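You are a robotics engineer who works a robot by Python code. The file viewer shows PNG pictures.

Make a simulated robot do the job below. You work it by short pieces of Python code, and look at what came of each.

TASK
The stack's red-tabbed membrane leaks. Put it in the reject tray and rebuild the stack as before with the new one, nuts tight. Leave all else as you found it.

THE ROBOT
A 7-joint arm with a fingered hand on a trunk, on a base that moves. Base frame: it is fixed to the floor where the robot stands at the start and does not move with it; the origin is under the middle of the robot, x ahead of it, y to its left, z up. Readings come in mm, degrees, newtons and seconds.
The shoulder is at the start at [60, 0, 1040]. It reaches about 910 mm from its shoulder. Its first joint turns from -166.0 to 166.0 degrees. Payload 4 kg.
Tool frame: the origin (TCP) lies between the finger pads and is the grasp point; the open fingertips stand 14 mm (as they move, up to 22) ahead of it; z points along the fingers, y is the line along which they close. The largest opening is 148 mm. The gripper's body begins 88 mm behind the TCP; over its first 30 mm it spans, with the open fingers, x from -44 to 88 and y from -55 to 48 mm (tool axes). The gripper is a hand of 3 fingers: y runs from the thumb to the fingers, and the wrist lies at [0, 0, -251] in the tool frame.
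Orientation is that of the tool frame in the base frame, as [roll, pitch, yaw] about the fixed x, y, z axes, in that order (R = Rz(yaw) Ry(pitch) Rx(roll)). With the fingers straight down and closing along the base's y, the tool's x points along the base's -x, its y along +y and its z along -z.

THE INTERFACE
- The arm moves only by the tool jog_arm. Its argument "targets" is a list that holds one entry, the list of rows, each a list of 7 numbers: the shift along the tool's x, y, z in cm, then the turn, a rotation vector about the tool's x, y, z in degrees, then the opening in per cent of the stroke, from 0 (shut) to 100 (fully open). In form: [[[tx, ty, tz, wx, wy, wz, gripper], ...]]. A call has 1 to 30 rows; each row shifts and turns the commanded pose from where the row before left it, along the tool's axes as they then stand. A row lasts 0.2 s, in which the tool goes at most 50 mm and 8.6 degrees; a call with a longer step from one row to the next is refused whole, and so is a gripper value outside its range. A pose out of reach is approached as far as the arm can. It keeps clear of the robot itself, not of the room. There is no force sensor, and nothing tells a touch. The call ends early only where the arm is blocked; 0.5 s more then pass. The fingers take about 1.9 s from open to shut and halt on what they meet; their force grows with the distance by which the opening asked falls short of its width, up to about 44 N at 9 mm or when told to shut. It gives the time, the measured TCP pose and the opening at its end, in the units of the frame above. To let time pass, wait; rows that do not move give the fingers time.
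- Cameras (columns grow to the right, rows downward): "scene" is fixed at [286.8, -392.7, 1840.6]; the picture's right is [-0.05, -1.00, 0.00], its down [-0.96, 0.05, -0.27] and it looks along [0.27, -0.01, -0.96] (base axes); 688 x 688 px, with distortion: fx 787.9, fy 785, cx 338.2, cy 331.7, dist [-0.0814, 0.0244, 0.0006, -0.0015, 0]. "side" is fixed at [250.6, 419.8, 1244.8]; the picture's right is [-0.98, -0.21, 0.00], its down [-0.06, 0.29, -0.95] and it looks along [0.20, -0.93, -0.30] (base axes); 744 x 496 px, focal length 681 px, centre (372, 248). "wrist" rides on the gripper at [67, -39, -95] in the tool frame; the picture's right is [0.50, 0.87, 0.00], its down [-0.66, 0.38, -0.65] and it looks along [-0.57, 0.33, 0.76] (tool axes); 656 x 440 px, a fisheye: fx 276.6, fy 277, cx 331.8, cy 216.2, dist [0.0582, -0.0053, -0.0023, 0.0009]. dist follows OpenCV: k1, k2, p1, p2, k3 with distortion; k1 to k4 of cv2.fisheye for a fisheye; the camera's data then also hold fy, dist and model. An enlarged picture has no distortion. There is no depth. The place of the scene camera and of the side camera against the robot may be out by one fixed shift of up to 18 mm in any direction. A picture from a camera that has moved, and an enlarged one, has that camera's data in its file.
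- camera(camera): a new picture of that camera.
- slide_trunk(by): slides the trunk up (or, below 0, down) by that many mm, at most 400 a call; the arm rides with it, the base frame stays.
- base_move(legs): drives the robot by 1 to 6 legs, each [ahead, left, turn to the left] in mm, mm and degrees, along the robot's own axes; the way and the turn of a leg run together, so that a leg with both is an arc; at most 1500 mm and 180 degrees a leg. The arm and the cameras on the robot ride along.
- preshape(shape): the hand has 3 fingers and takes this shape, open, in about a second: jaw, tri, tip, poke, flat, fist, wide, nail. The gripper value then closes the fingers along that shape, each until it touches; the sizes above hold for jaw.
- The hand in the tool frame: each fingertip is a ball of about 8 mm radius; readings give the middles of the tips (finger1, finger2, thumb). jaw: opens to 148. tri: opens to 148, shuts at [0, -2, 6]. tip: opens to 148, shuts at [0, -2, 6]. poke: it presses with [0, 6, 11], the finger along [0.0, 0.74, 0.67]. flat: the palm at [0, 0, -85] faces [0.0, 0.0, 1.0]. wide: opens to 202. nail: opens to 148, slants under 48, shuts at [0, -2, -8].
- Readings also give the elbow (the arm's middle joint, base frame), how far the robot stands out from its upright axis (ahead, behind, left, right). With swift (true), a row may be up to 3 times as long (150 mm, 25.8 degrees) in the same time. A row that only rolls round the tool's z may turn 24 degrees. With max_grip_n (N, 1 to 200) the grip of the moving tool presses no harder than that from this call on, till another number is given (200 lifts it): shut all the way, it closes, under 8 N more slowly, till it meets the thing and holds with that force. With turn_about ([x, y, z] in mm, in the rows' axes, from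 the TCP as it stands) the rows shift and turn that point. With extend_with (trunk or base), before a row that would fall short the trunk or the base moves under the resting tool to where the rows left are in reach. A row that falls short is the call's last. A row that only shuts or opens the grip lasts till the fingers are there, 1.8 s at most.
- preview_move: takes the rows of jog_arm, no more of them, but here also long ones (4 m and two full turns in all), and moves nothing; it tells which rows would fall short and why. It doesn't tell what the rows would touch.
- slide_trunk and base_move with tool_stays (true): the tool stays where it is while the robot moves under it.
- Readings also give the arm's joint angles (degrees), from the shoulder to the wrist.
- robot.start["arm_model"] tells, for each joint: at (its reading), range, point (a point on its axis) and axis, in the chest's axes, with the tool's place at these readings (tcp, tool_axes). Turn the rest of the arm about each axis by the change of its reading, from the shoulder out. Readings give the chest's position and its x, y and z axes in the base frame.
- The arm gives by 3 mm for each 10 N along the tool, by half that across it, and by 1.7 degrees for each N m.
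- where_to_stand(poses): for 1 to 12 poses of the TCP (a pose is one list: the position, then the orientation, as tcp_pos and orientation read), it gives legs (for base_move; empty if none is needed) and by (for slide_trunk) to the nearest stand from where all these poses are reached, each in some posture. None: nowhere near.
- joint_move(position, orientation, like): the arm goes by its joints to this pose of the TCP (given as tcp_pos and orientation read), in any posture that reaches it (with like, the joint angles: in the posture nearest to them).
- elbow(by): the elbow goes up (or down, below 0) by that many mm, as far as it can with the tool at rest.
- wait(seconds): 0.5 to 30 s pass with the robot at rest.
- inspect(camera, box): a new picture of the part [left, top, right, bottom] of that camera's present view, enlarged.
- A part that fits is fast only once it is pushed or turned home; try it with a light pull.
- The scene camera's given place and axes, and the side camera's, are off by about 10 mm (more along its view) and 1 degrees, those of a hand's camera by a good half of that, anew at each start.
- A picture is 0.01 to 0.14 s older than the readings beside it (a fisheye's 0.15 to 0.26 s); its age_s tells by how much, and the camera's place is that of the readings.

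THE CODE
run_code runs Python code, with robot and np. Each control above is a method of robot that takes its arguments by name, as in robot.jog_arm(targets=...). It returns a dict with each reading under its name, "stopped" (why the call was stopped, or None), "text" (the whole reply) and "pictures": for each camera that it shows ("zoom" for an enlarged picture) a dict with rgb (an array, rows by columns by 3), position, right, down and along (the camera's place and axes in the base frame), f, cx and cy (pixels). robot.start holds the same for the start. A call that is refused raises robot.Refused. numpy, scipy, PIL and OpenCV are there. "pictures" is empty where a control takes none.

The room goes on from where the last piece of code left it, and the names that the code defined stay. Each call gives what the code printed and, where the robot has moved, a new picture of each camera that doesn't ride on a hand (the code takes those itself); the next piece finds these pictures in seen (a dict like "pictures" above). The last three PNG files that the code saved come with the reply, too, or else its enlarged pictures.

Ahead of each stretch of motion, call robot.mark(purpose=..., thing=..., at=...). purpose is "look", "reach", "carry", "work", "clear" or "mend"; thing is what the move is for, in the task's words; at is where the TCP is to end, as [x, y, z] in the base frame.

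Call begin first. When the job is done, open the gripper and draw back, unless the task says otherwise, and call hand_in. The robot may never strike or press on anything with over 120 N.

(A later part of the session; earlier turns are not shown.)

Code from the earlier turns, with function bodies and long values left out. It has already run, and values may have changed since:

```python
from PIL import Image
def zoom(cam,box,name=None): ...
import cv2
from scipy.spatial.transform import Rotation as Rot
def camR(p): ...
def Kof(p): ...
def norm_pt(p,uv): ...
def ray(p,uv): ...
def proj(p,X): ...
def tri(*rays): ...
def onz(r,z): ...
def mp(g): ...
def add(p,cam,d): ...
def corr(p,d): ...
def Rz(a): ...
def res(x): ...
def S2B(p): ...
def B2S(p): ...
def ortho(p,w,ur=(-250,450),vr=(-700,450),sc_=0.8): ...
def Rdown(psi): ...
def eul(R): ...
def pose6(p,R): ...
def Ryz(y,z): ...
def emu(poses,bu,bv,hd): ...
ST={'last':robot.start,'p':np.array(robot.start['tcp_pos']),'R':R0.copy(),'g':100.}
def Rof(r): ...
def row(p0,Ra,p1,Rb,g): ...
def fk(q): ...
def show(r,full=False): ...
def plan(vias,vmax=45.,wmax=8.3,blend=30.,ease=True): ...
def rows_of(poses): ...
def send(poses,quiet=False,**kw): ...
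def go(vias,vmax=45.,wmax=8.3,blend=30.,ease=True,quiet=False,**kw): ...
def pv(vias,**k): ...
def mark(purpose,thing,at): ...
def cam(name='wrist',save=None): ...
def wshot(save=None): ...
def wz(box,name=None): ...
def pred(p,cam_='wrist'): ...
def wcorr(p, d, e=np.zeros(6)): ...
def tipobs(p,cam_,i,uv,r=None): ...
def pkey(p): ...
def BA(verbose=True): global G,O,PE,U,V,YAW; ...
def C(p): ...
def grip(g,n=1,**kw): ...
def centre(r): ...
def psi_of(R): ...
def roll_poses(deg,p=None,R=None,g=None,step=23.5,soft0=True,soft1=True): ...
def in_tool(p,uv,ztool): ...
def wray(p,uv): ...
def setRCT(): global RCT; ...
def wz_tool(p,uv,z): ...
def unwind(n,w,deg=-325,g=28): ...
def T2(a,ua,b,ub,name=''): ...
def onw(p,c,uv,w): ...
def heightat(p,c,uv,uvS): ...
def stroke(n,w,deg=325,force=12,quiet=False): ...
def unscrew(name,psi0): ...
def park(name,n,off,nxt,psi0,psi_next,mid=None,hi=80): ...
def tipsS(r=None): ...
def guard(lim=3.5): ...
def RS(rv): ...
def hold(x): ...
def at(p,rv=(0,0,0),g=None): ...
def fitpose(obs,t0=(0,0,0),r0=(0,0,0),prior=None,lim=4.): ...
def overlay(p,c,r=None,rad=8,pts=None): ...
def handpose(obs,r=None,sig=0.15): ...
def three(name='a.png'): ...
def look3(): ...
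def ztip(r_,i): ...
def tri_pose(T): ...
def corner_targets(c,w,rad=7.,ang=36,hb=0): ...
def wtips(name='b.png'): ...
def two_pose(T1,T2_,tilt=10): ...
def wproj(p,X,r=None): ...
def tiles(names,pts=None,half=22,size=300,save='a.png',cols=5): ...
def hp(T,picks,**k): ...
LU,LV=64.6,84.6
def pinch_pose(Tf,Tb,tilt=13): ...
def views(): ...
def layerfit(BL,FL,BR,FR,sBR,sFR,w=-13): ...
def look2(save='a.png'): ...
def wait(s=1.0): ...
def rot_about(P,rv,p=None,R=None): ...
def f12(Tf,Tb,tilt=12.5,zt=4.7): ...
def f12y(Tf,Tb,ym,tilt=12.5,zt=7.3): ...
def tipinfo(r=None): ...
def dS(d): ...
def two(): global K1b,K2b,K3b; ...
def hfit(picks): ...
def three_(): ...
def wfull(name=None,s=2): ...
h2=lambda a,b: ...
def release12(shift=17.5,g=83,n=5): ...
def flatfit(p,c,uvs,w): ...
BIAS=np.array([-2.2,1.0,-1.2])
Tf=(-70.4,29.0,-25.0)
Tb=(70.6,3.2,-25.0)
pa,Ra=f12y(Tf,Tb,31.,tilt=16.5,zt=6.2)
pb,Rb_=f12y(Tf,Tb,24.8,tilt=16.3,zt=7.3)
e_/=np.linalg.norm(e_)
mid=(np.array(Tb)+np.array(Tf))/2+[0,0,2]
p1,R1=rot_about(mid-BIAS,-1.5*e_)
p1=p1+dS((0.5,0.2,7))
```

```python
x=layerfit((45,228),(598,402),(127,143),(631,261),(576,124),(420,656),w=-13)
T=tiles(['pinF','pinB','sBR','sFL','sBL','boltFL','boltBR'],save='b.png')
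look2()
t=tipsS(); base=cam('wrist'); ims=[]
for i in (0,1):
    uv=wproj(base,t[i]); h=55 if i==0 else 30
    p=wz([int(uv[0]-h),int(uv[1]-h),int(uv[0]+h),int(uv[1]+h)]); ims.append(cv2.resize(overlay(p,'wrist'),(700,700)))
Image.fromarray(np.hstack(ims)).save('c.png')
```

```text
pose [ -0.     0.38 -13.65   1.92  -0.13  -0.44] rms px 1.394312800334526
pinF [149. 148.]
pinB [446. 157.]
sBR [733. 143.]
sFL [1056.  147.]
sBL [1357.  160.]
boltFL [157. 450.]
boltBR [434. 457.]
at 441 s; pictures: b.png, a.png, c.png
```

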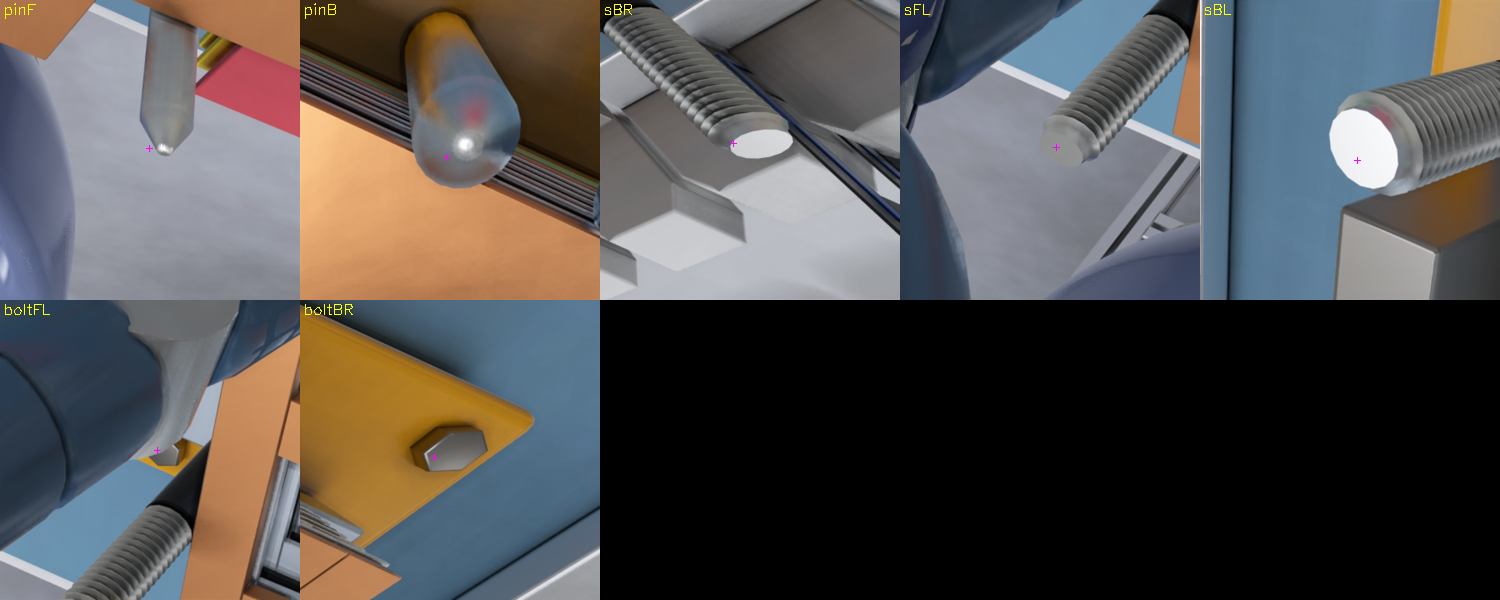

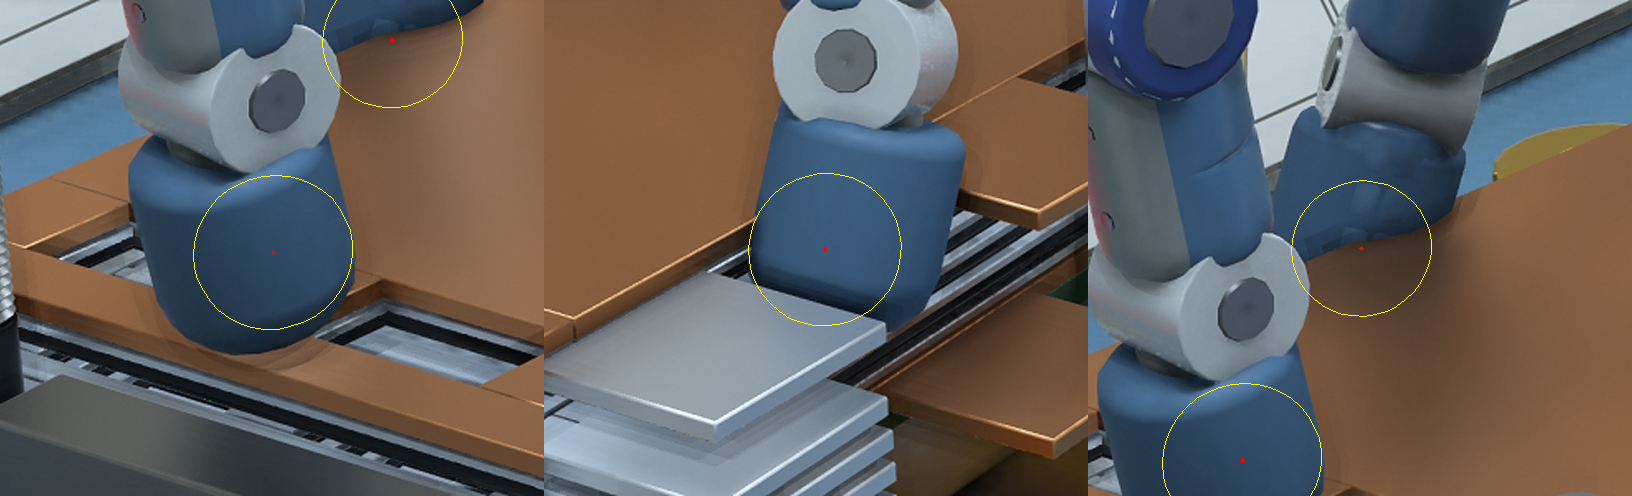

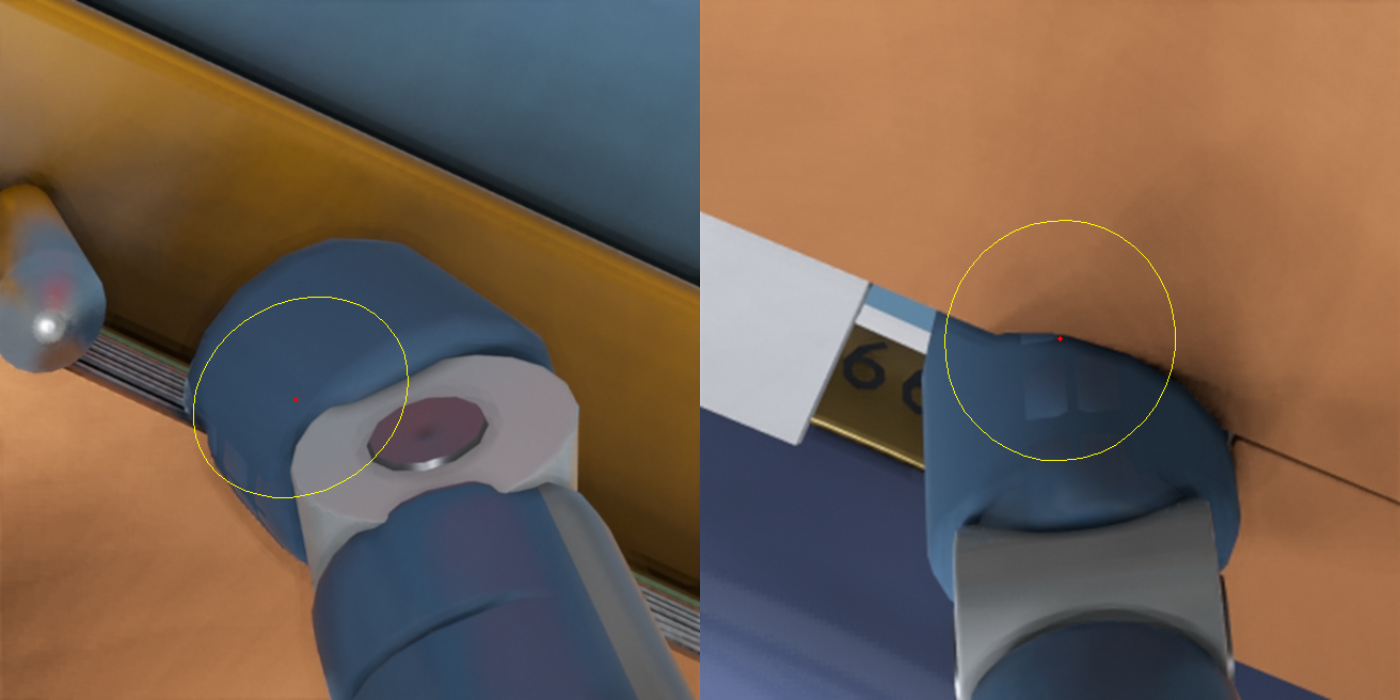

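```python
xh=hfit({'pinF':(164,150),'pinB':(465,145),'sBR':(761,143),'sFL':(1062,149),'sBL':(1363,149),'boltBR':(456,451)})
```

```text
hand S [ 5.03 38.76 -5.65] rot [ 0.03  0.06 -0.22] minus cmd [-1.74  1.76 -2.24] res px [-1.64  1.19  1.65 -1.83 -1.06  0.33  0.42 -0.78 -0.41  1.48 -0.37  0.35]
[[ 69.25   2.12 -18.92]
 [-69.95  27.54 -18.46]
 [ 11.77  78.25  -2.15]]
at 441 s; pictures: none, as the robot has not moved
```

```python
mid=np.array([-0.35,14.8,-18.7]); e_=np.array([139.2,-25.4,0]); e_/=np.linalg.norm(e_)
p1,R1=rot_about(mid-np.array([-1.74,1.76,-2.24]),-2.6*e_+np.array([0,0,0.45]))
p1=p1+dS((0,-0.4,0.3))
mark('carry','copper plate and bipolar plate',p1)
go([(p1,R1,None)],wmax=1.2); tipinfo(); print(tipsS())
two()
```

```text
t 442.5 tcp [575.1, -207.2, 934.2] S [ 5.47 39.18 -7.  ] ori [-167.6, 0.0, -27.3] w 98.8 stopped None
   tips [[69.8, 25.5, 7.0], [-71.6, 27.4, 6.0], [-0.7, -39.6, 7.0]] q [-3.0, 17.4, -5.2, 110.6, 17.9, 51.6, 87.0]
   err S [-1.22  1.99 -2.77] ang [ 0.2  -0.04 -0.24]
tool [[69.8, 25.5, 7.0], [-71.6, 27.4, 6.0], [-0.7, -39.6, 7.0]] lat 12.8 12.1 rad 73.2 75.7
[[ 70.04   3.84 -19.32]
 [-69.5   26.74 -18.75]
 [ 11.86  78.86  -5.34]]
at 442 s; pictures: scene, side, a.png, b.png, c.png
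```

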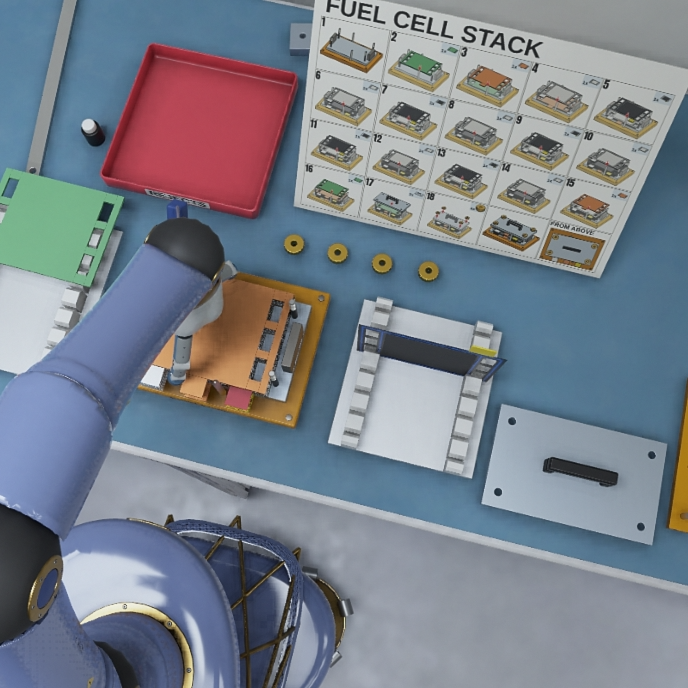

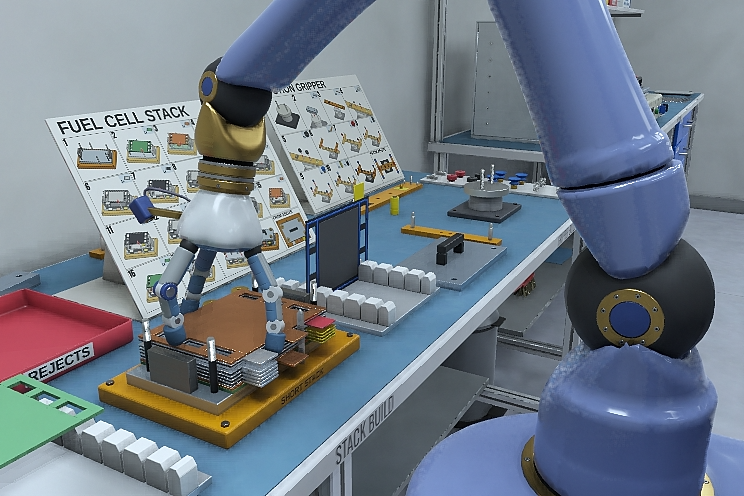

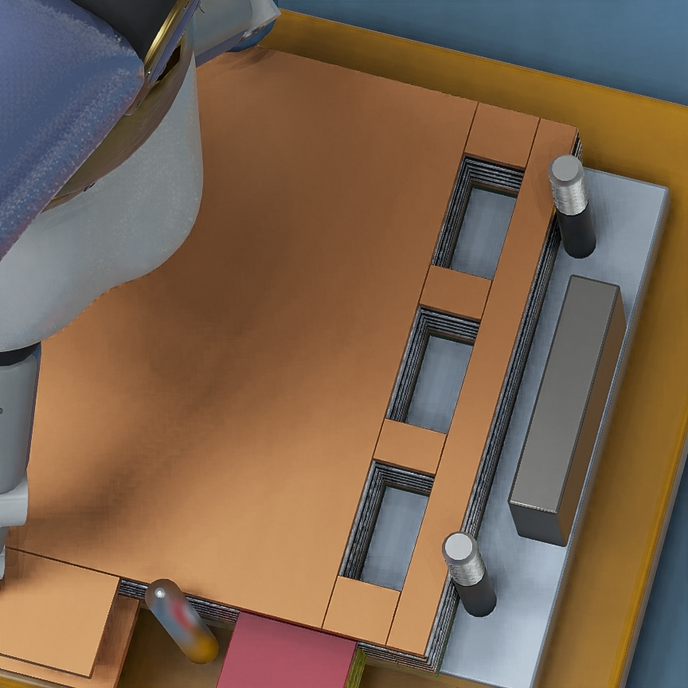

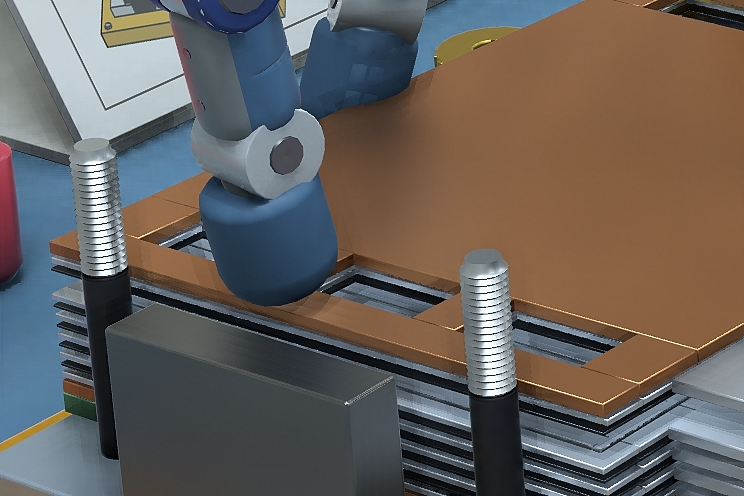

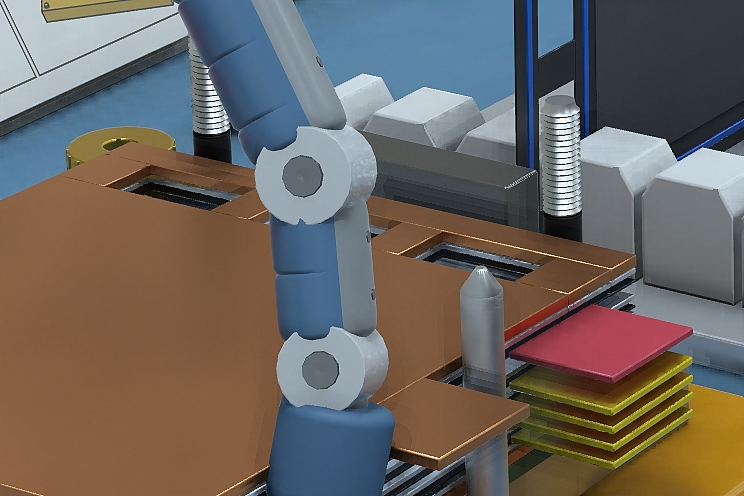

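```python
x=layerfit((50,241),(604,405),(126,141),(636,254),(577,127),(425,657),w=-13)
A2=zoom('side',[225,335,305,390],'b.png'); A3=zoom('side',[270,300,350,355],'c.png')
```

```text
pose [ -0.44  -0.23 -14.11   1.15   0.5   -0.22] rms px 1.4885494519159916
at 442 s; pictures: b.png, c.png
```

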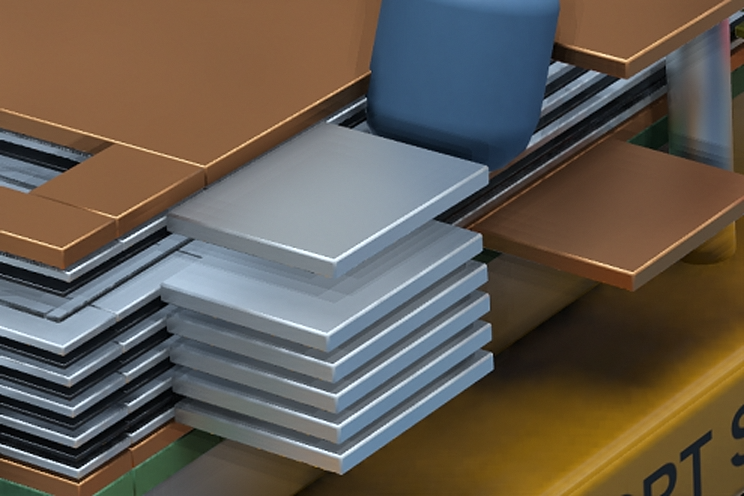

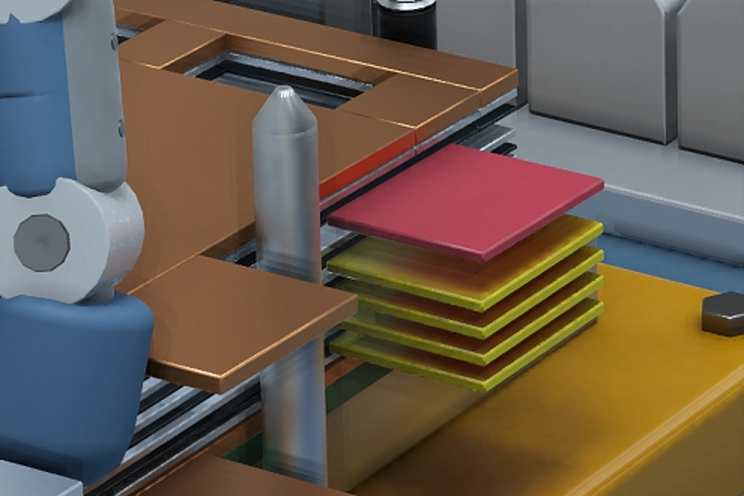

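```python
BIAS=np.array([-1.8,1.6,-2.3])
Tf=(-69.6,27.0,-18.0);Tb=(69.6,3.3,-18.0)
pb,Rb_=f12y(Tf,Tb,21.6,tilt=13.7,zt=7.6)
print(pb-BIAS-B2S(ST['p']))
mark('carry','copper plate and bipolar plate',C(pb))
go([(C(pb),Rb_,None)],vmax=2.2,max_grip_n=33); tipinfo(); print(tipsS())
wait(0.5); tipinfo()
T=tiles(['pinF','pinB','sBR','sFL','sBL','boltFL','boltBR'],save='d.png')
three_()
```

```text
[-1.66 -4.74  1.03]
t 443.7 tcp [571.5, -211.9, 935.1] S [ 3.41 33.63 -6.1 ] ori [-166.4, -0.2, -26.5] w 94.1 stopped None
   tips [[70.1, 18.7, 7.2], [-69.9, 21.6, 7.3], [-0.1, -30.3, 4.7]] q [-1.7, 17.1, -5.1, 111.1, 19.1, 51.7, 84.4]
   err S [-1.61  1.17 -2.9 ] ang [-0.13 -0.18  0.3 ]
tool [[70.1, 18.7, 7.2], [-69.9, 21.6, 7.3], [-0.1, -30.3, 4.7]] lat 18.9 16.2 rad 70.1 71.3
[[ 69.94   5.96 -17.25]
 [-68.65  25.97 -18.52]
 [  8.27  63.8   -3.55]]
t 444.2 tcp [571.5, -211.9, 935.1] S [ 3.41 33.63 -6.1 ] ori [-166.4, -0.2, -26.5] w 94.1 stopped None
   tips [[70.1, 18.7, 7.2], [-69.9, 21.6, 7.3], [-0.1, -30.3, 4.7]] q [-1.7, 17.1, -5.1, 111.1, 19.1, 51.8, 84.4]
[[ 69.94   5.96 -17.25]
 [-68.65  25.97 -18.52]
 [  8.27  63.8   -3.55]]
tool [[70.1, 18.7, 7.2], [-69.9, 21.6, 7.3], [-0.1, -30.3, 4.7]] lat 18.9 16.2 rad 70.1 71.3
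pinF [146. 147.]
pinB [446. 158.]
sBR [737. 142.]
sFL [1061.  149.]
sBL [1360.  158.]
boltFL [154. 452.]
boltBR [436. 458.]
at 447 s; pictures: scene, side, c.png, a.png, b.png
```

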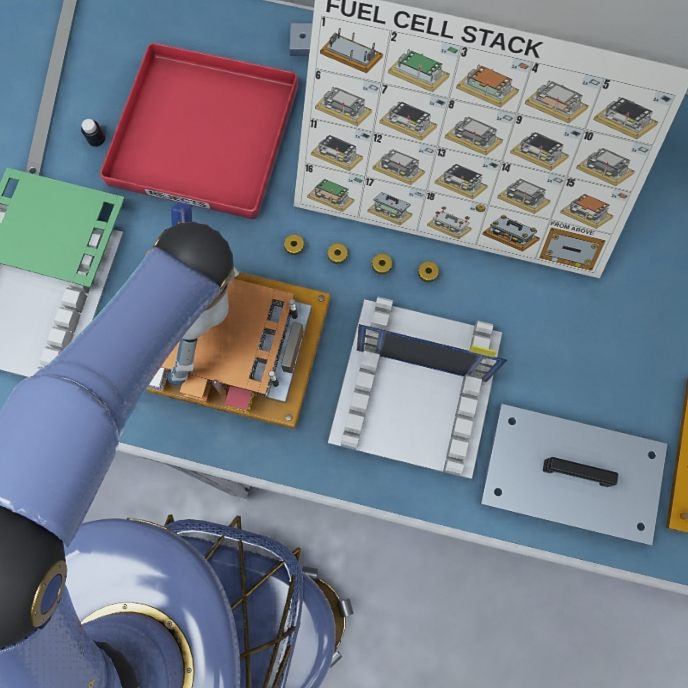

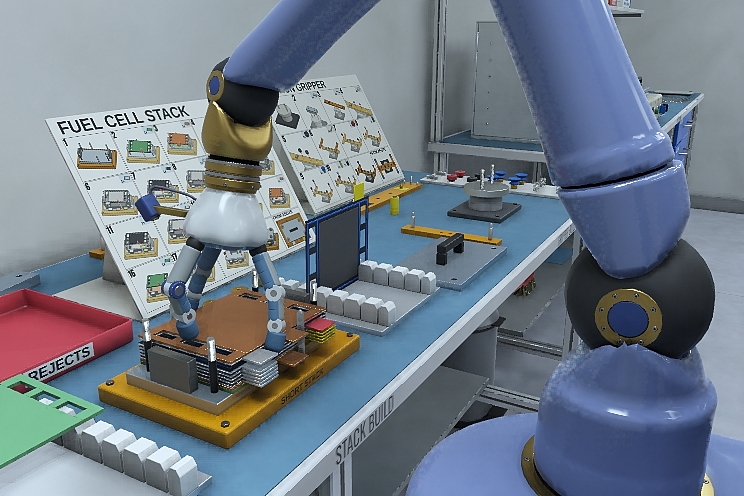

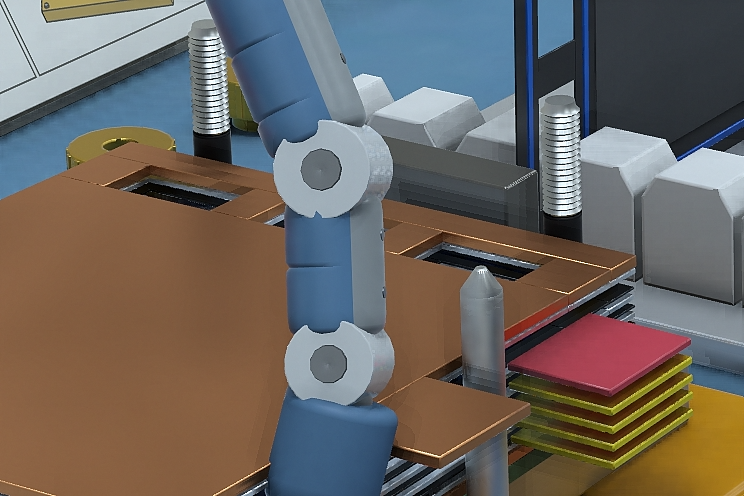

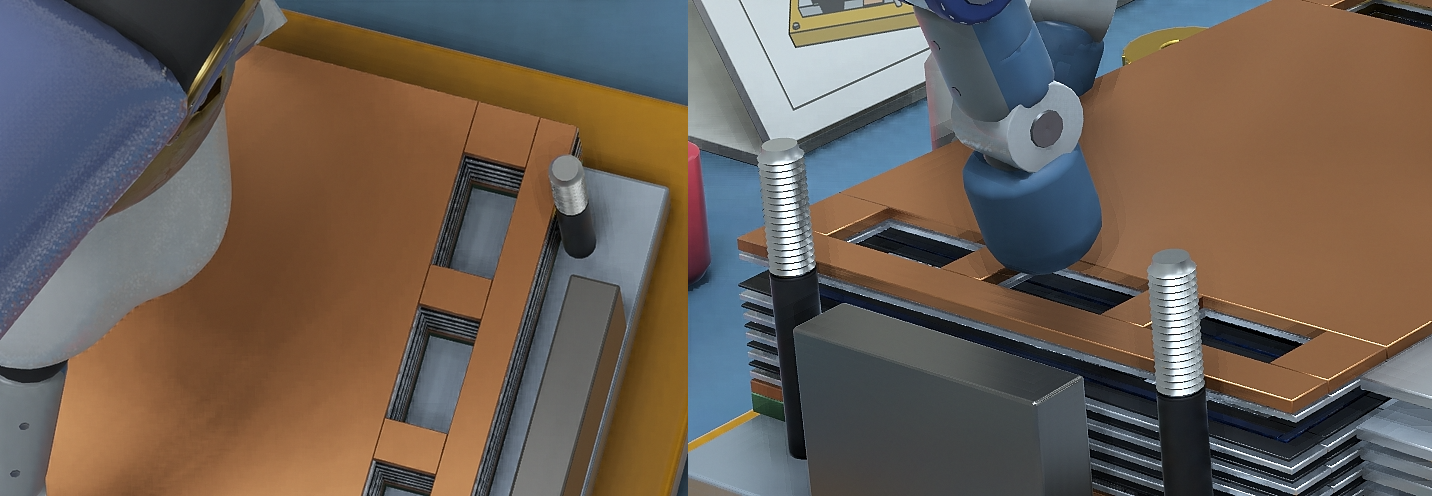

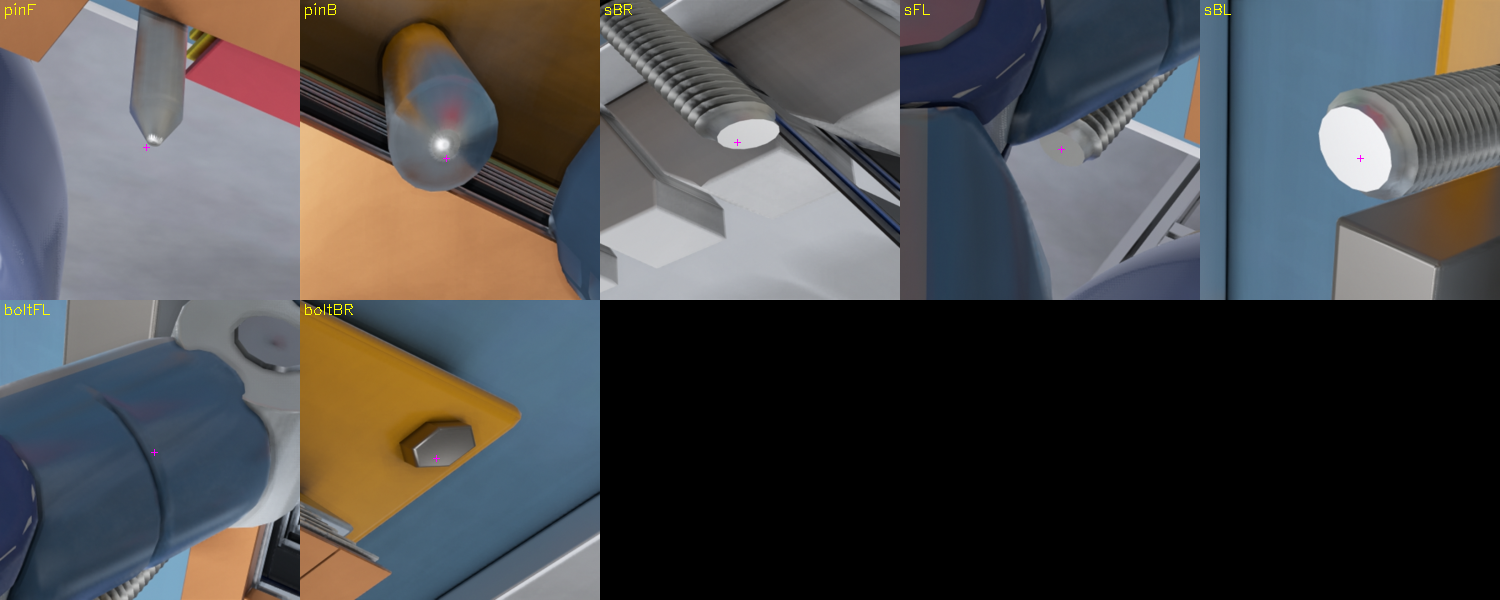

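```python
xh=hfit({'pinF':(155,141),'pinB':(443,146),'sBR':(748,134),'sFL':(1060,149),'sBL':(1355,149),'boltBR':(445,446)})
x=layerfit((50,238),(604,401),(127,142),(636,255),(578,126),None,w=-13)
A2=zoom('side',[225,335,305,390],'b.png'); A3=zoom('side',[270,300,350,355],'c.png')
t=tipsS(); base=cam('wrist'); ims=[]
for i in (0,1):
    uv=wproj(base,t[i]); h=55 if i==0 else 30
    p=wz([int(uv[0]-h),int(uv[1]-h),int(uv[0]+h),int(uv[1]+h)]); ims.append(cv2.resize(overlay(p,'wrist'),(700,700)))
Image.fromarray(np.hstack(ims)).save('a.png')
```

```text
hand S [ 2.61 33.49 -6.13] rot [-0.07  0.11 -0.37] minus cmd [-2.41  1.02 -2.93] res px [-3.21  2.02  2.02 -2.77 -0.74  0.4   2.05 -1.16 -0.84  1.61 -1.07  1.79]
[[ 68.94   5.38 -17.37]
 [-69.52  26.27 -18.41]
 [  7.67  63.62  -3.62]]
pose [ -0.09  -0.53 -14.06   1.42   0.54  -0.2 ] rms px 0.9797514577081484
at 450 s; pictures: b.png, c.png, a.png
```

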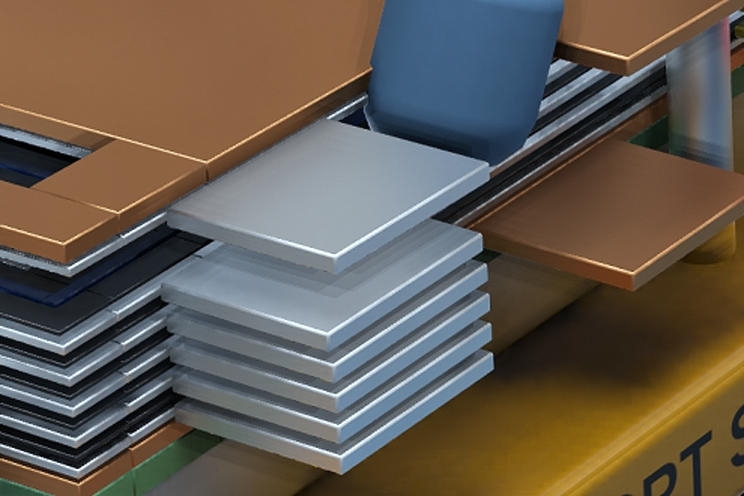

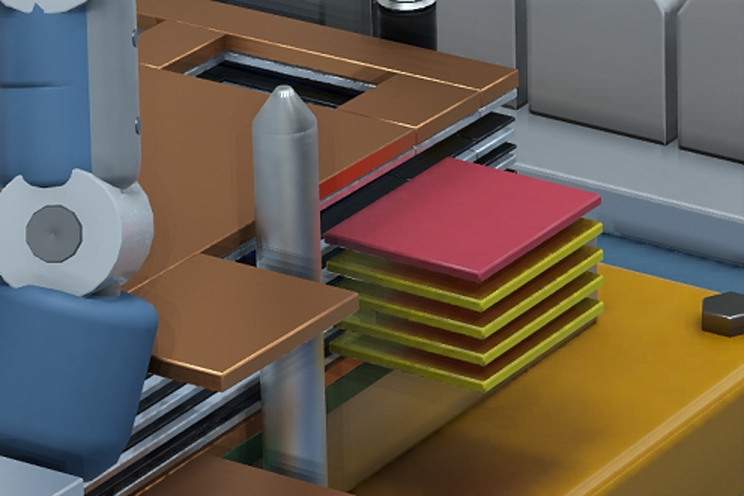

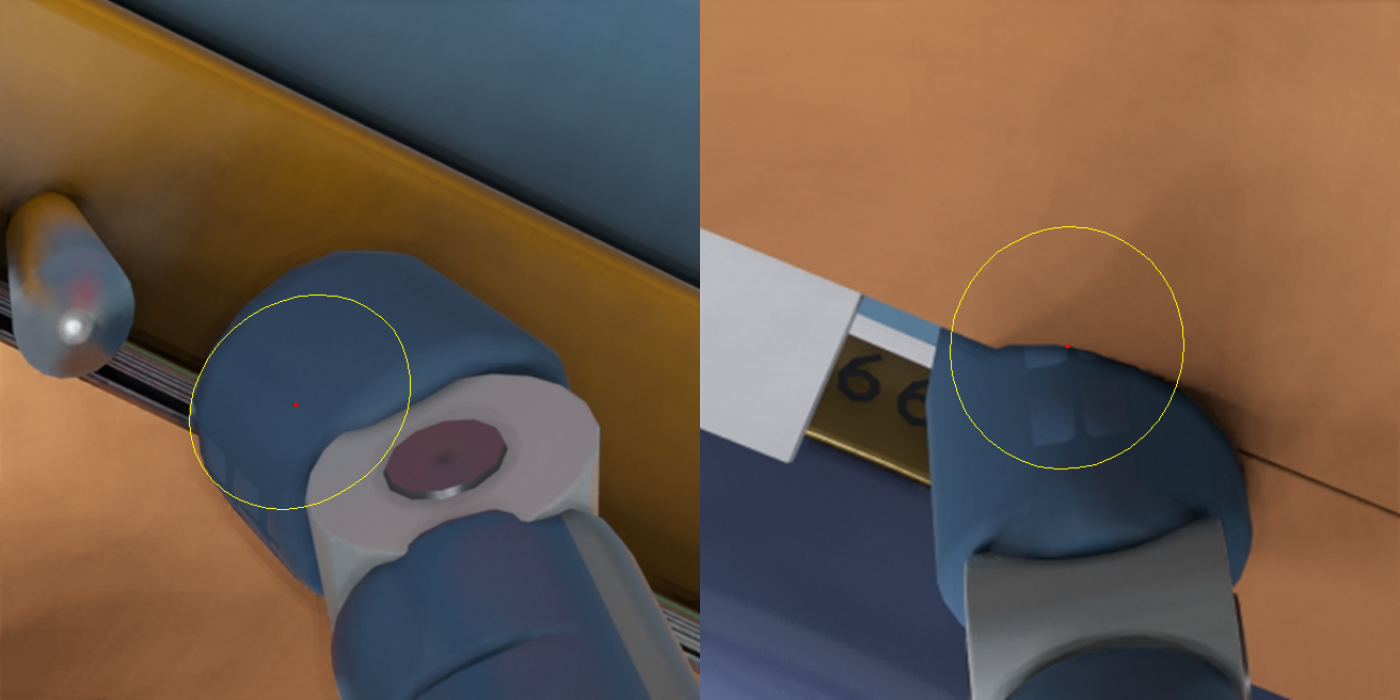

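```python
hold(x)
tgt=at((-0.1,-0.1,-4),(0.8,0.3,0.0)); print(B2S(tgt[0])-B2S(ST['p']))
mark('carry','copper plate and bipolar plate',tgt[0])
send([tgt[:2]+(ST['g'],)]); tipinfo(); print(tipsS())
two()
```

```text
[-0.17  0.56  9.73]
t 451.3 tcp [570.9, -211.6, 945.4] S [ 2.75 33.74  4.2 ] ori [-166.9, -0.4, -26.3] w 87.6 stopped None
   tips [[62.8, 15.3, 9.0], [-65.5, 17.6, 5.7], [0.1, -18.1, -1.1]] q [-2.1, 16.1, -5.3, 110.6, 18.1, 53.1, 85.3]
   err S [-2.11  0.71 -2.33] ang [-0.04 -0.06  0.31]
tool [[62.8, 15.3, 9.0], [-65.5, 17.6, 5.7], [0.1, -18.1, -1.1]] lat 18.2 17.5 rad 62.0 65.5
[[ 62.78  11.04  -7.6 ]
 [-64.37  28.51  -5.8 ]
 [  5.58  50.89   9.37]]
at 452 s; pictures: scene, side, a.png, b.png, c.png
```

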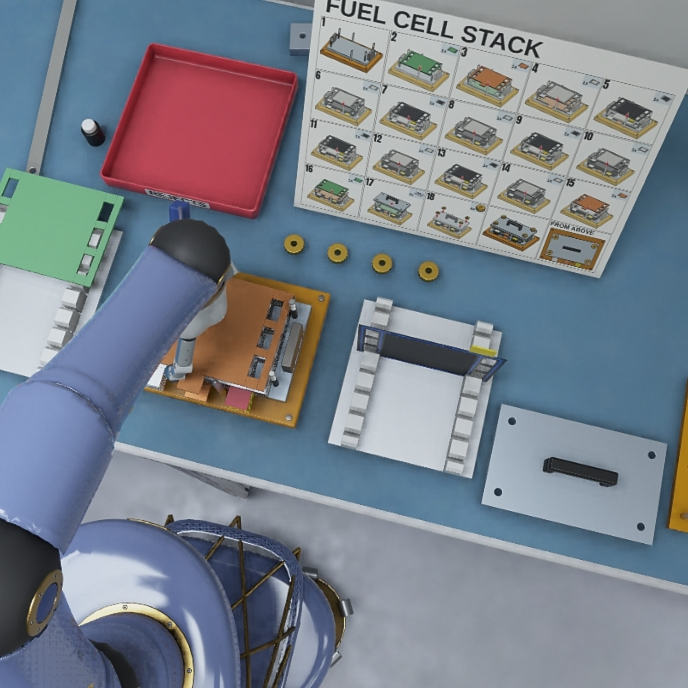

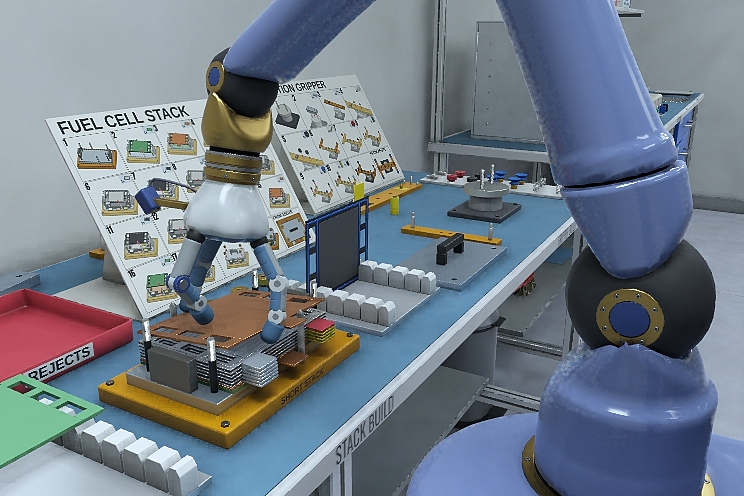

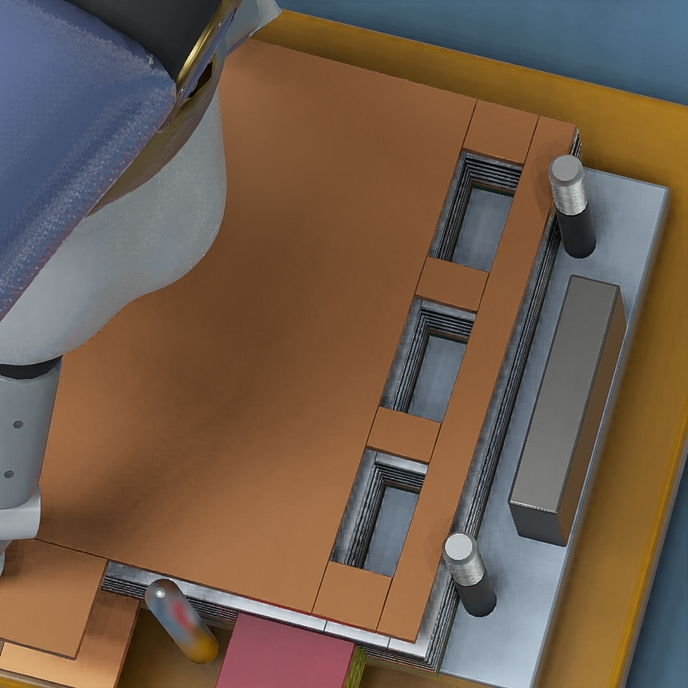

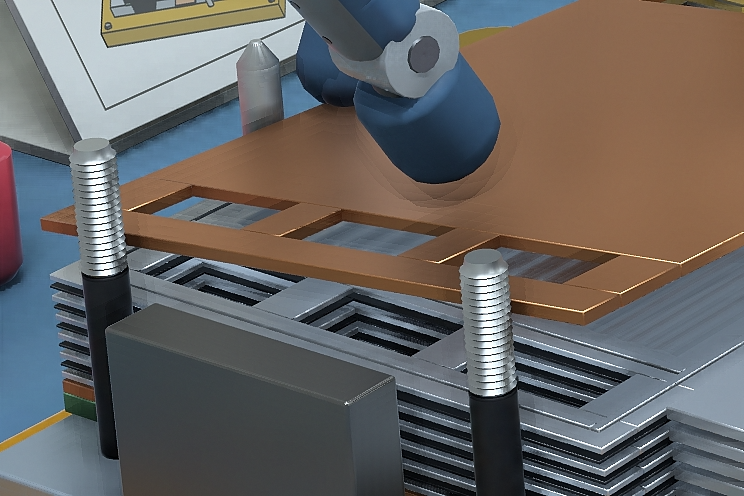

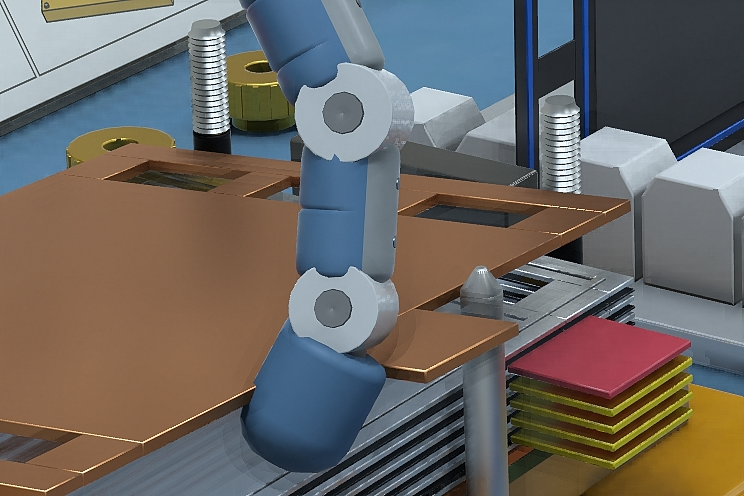

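```python
x=layerfit((40,219),(585,312),(127,143),(630,201),(575,123),(415,641),w=-8)
Rp=Rot.from_rotvec(np.radians(x[3:])).as_matrix()
for m in [(LU,LV,0),(LU,5,0),(LU,-LV,0),(-LU,LV,0),(-LU,28,0),(-LU,-26.8,0),(-LU,-LV,0)]: print(m,x[:3]+Rp@m)
T=tiles(['pinF','pinB','sBR','sFL','sBL','boltFL','boltBR'],save='b.png')
look2()
w_=wfull('c.png')
```

```text
pose [ 0.67  0.47 -6.02  2.76  5.88 -0.56] rms px 1.0927852564939242
(64.6, 84.6, 0) [65.96 84.5  -8.64]
(64.6, 5, 0) [ 64.98   4.99 -12.42]
(64.6, -84.6, 0) [ 63.89 -84.5  -16.67]
(-64.6, 84.6, 0) [-62.56  85.43   4.63]
(-64.6, 28, 0) [-63.25  28.9    1.94]
(-64.6, -26.8, 0) [-63.92 -25.83  -0.66]
(-64.6, -84.6, 0) [-64.62 -83.56  -3.4 ]
pinF [146. 147.]
pinB [445. 160.]
sBR [739. 145.]
sFL [1056.  150.]
sBL [1357.  158.]
boltFL [155. 452.]
boltBR [436. 459.]
at 457 s; pictures: b.png, a.png, c.png
```

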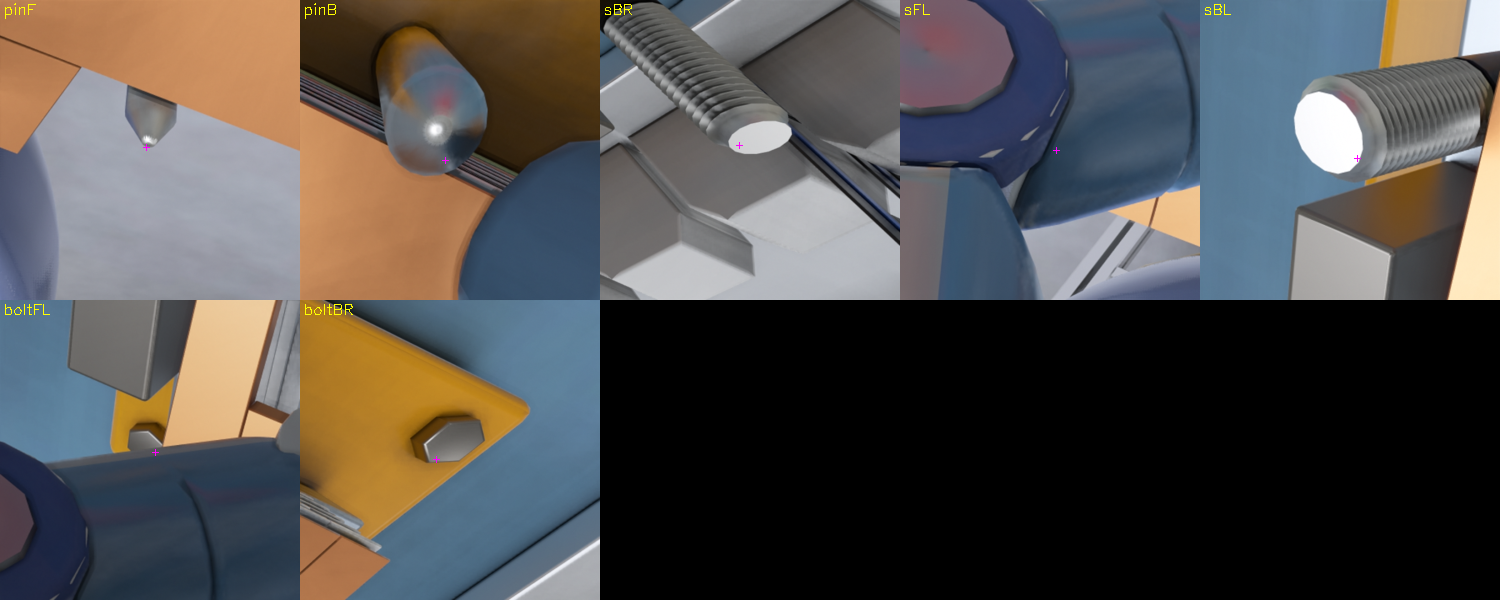

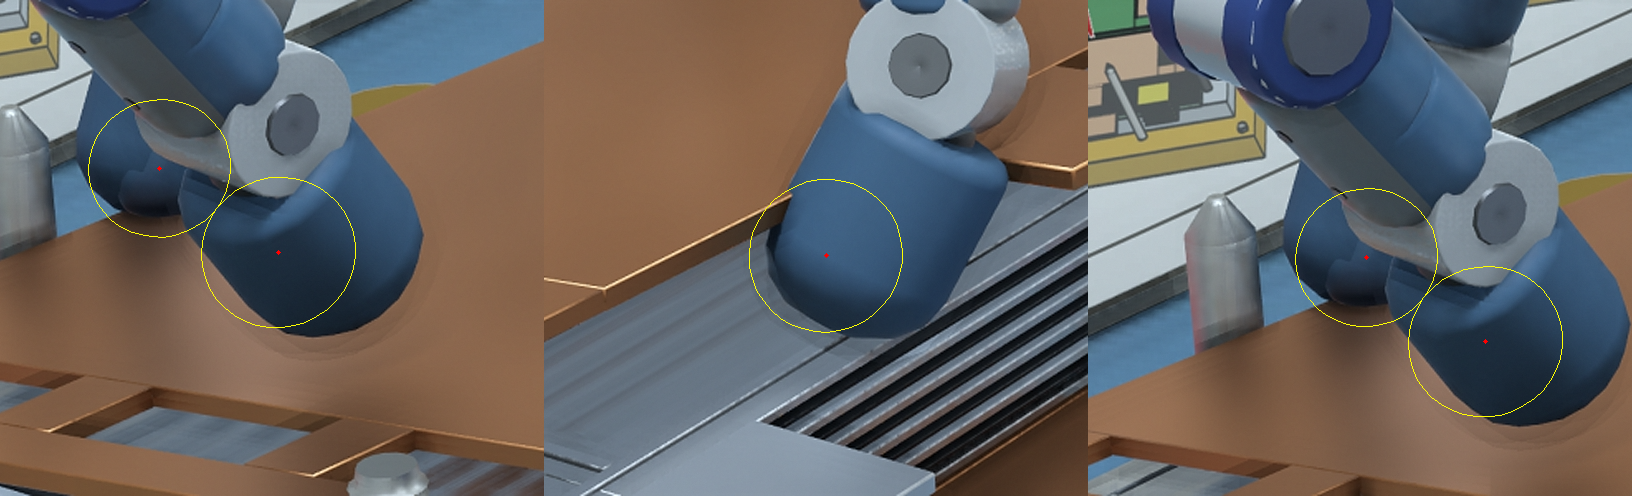

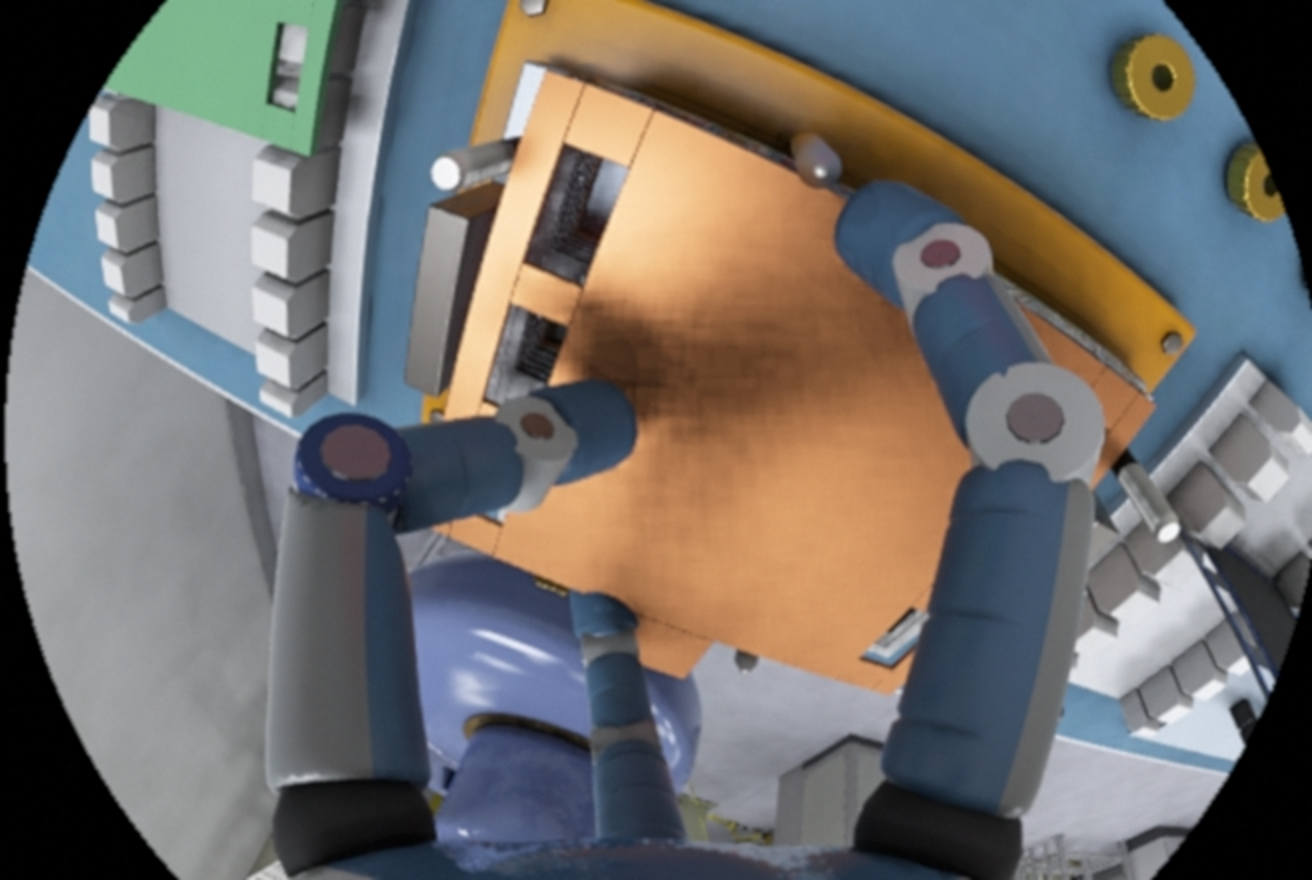

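```python
Pb=np.array([62.8,11,-7.6])-np.array([-2.1,0.9,-2.3])
mark('mend','copper plate',ST['p']+dS((3,19,-3)))
def stepdown(ang,dv,dz,F):
    global Pb
    p1,R1=rot_about(Pb,(0,-ang,0)); d=np.array([0.17*dv,dv,dz]); Pb=Pb+[0,0,dz]
    go([(p1+dS(d),R1,None)],vmax=3.5,wmax=1.0,max_grip_n=F,quiet=True); tipinfo(); print(tipsS())
stepdown(1.7,5,0,22); stepdown(1.7,6,0,14)
two()
```

```text
tool [[63.7, 16.8, 6.4], [-64.0, 19.1, 4.2], [1.0, -20.1, -0.8]] lat 17.3 15.5 rad 63.6 65.0
[[ 64.34  12.07  -5.48]
 [-62.06  30.35  -8.1 ]
 [  7.64  56.24   7.93]]
tool [[63.4, 22.7, 6.1], [-64.5, 25.0, 3.9], [0.1, -28.7, 1.6]] lat 12.0 10.6 rad 66.3 68.4
[[ 64.01  12.46  -5.24]
 [-62.43  30.97 -11.45]
 [  8.84  71.37   7.24]]
at 460 s; pictures: scene, side, a.png, b.png, c.png
```

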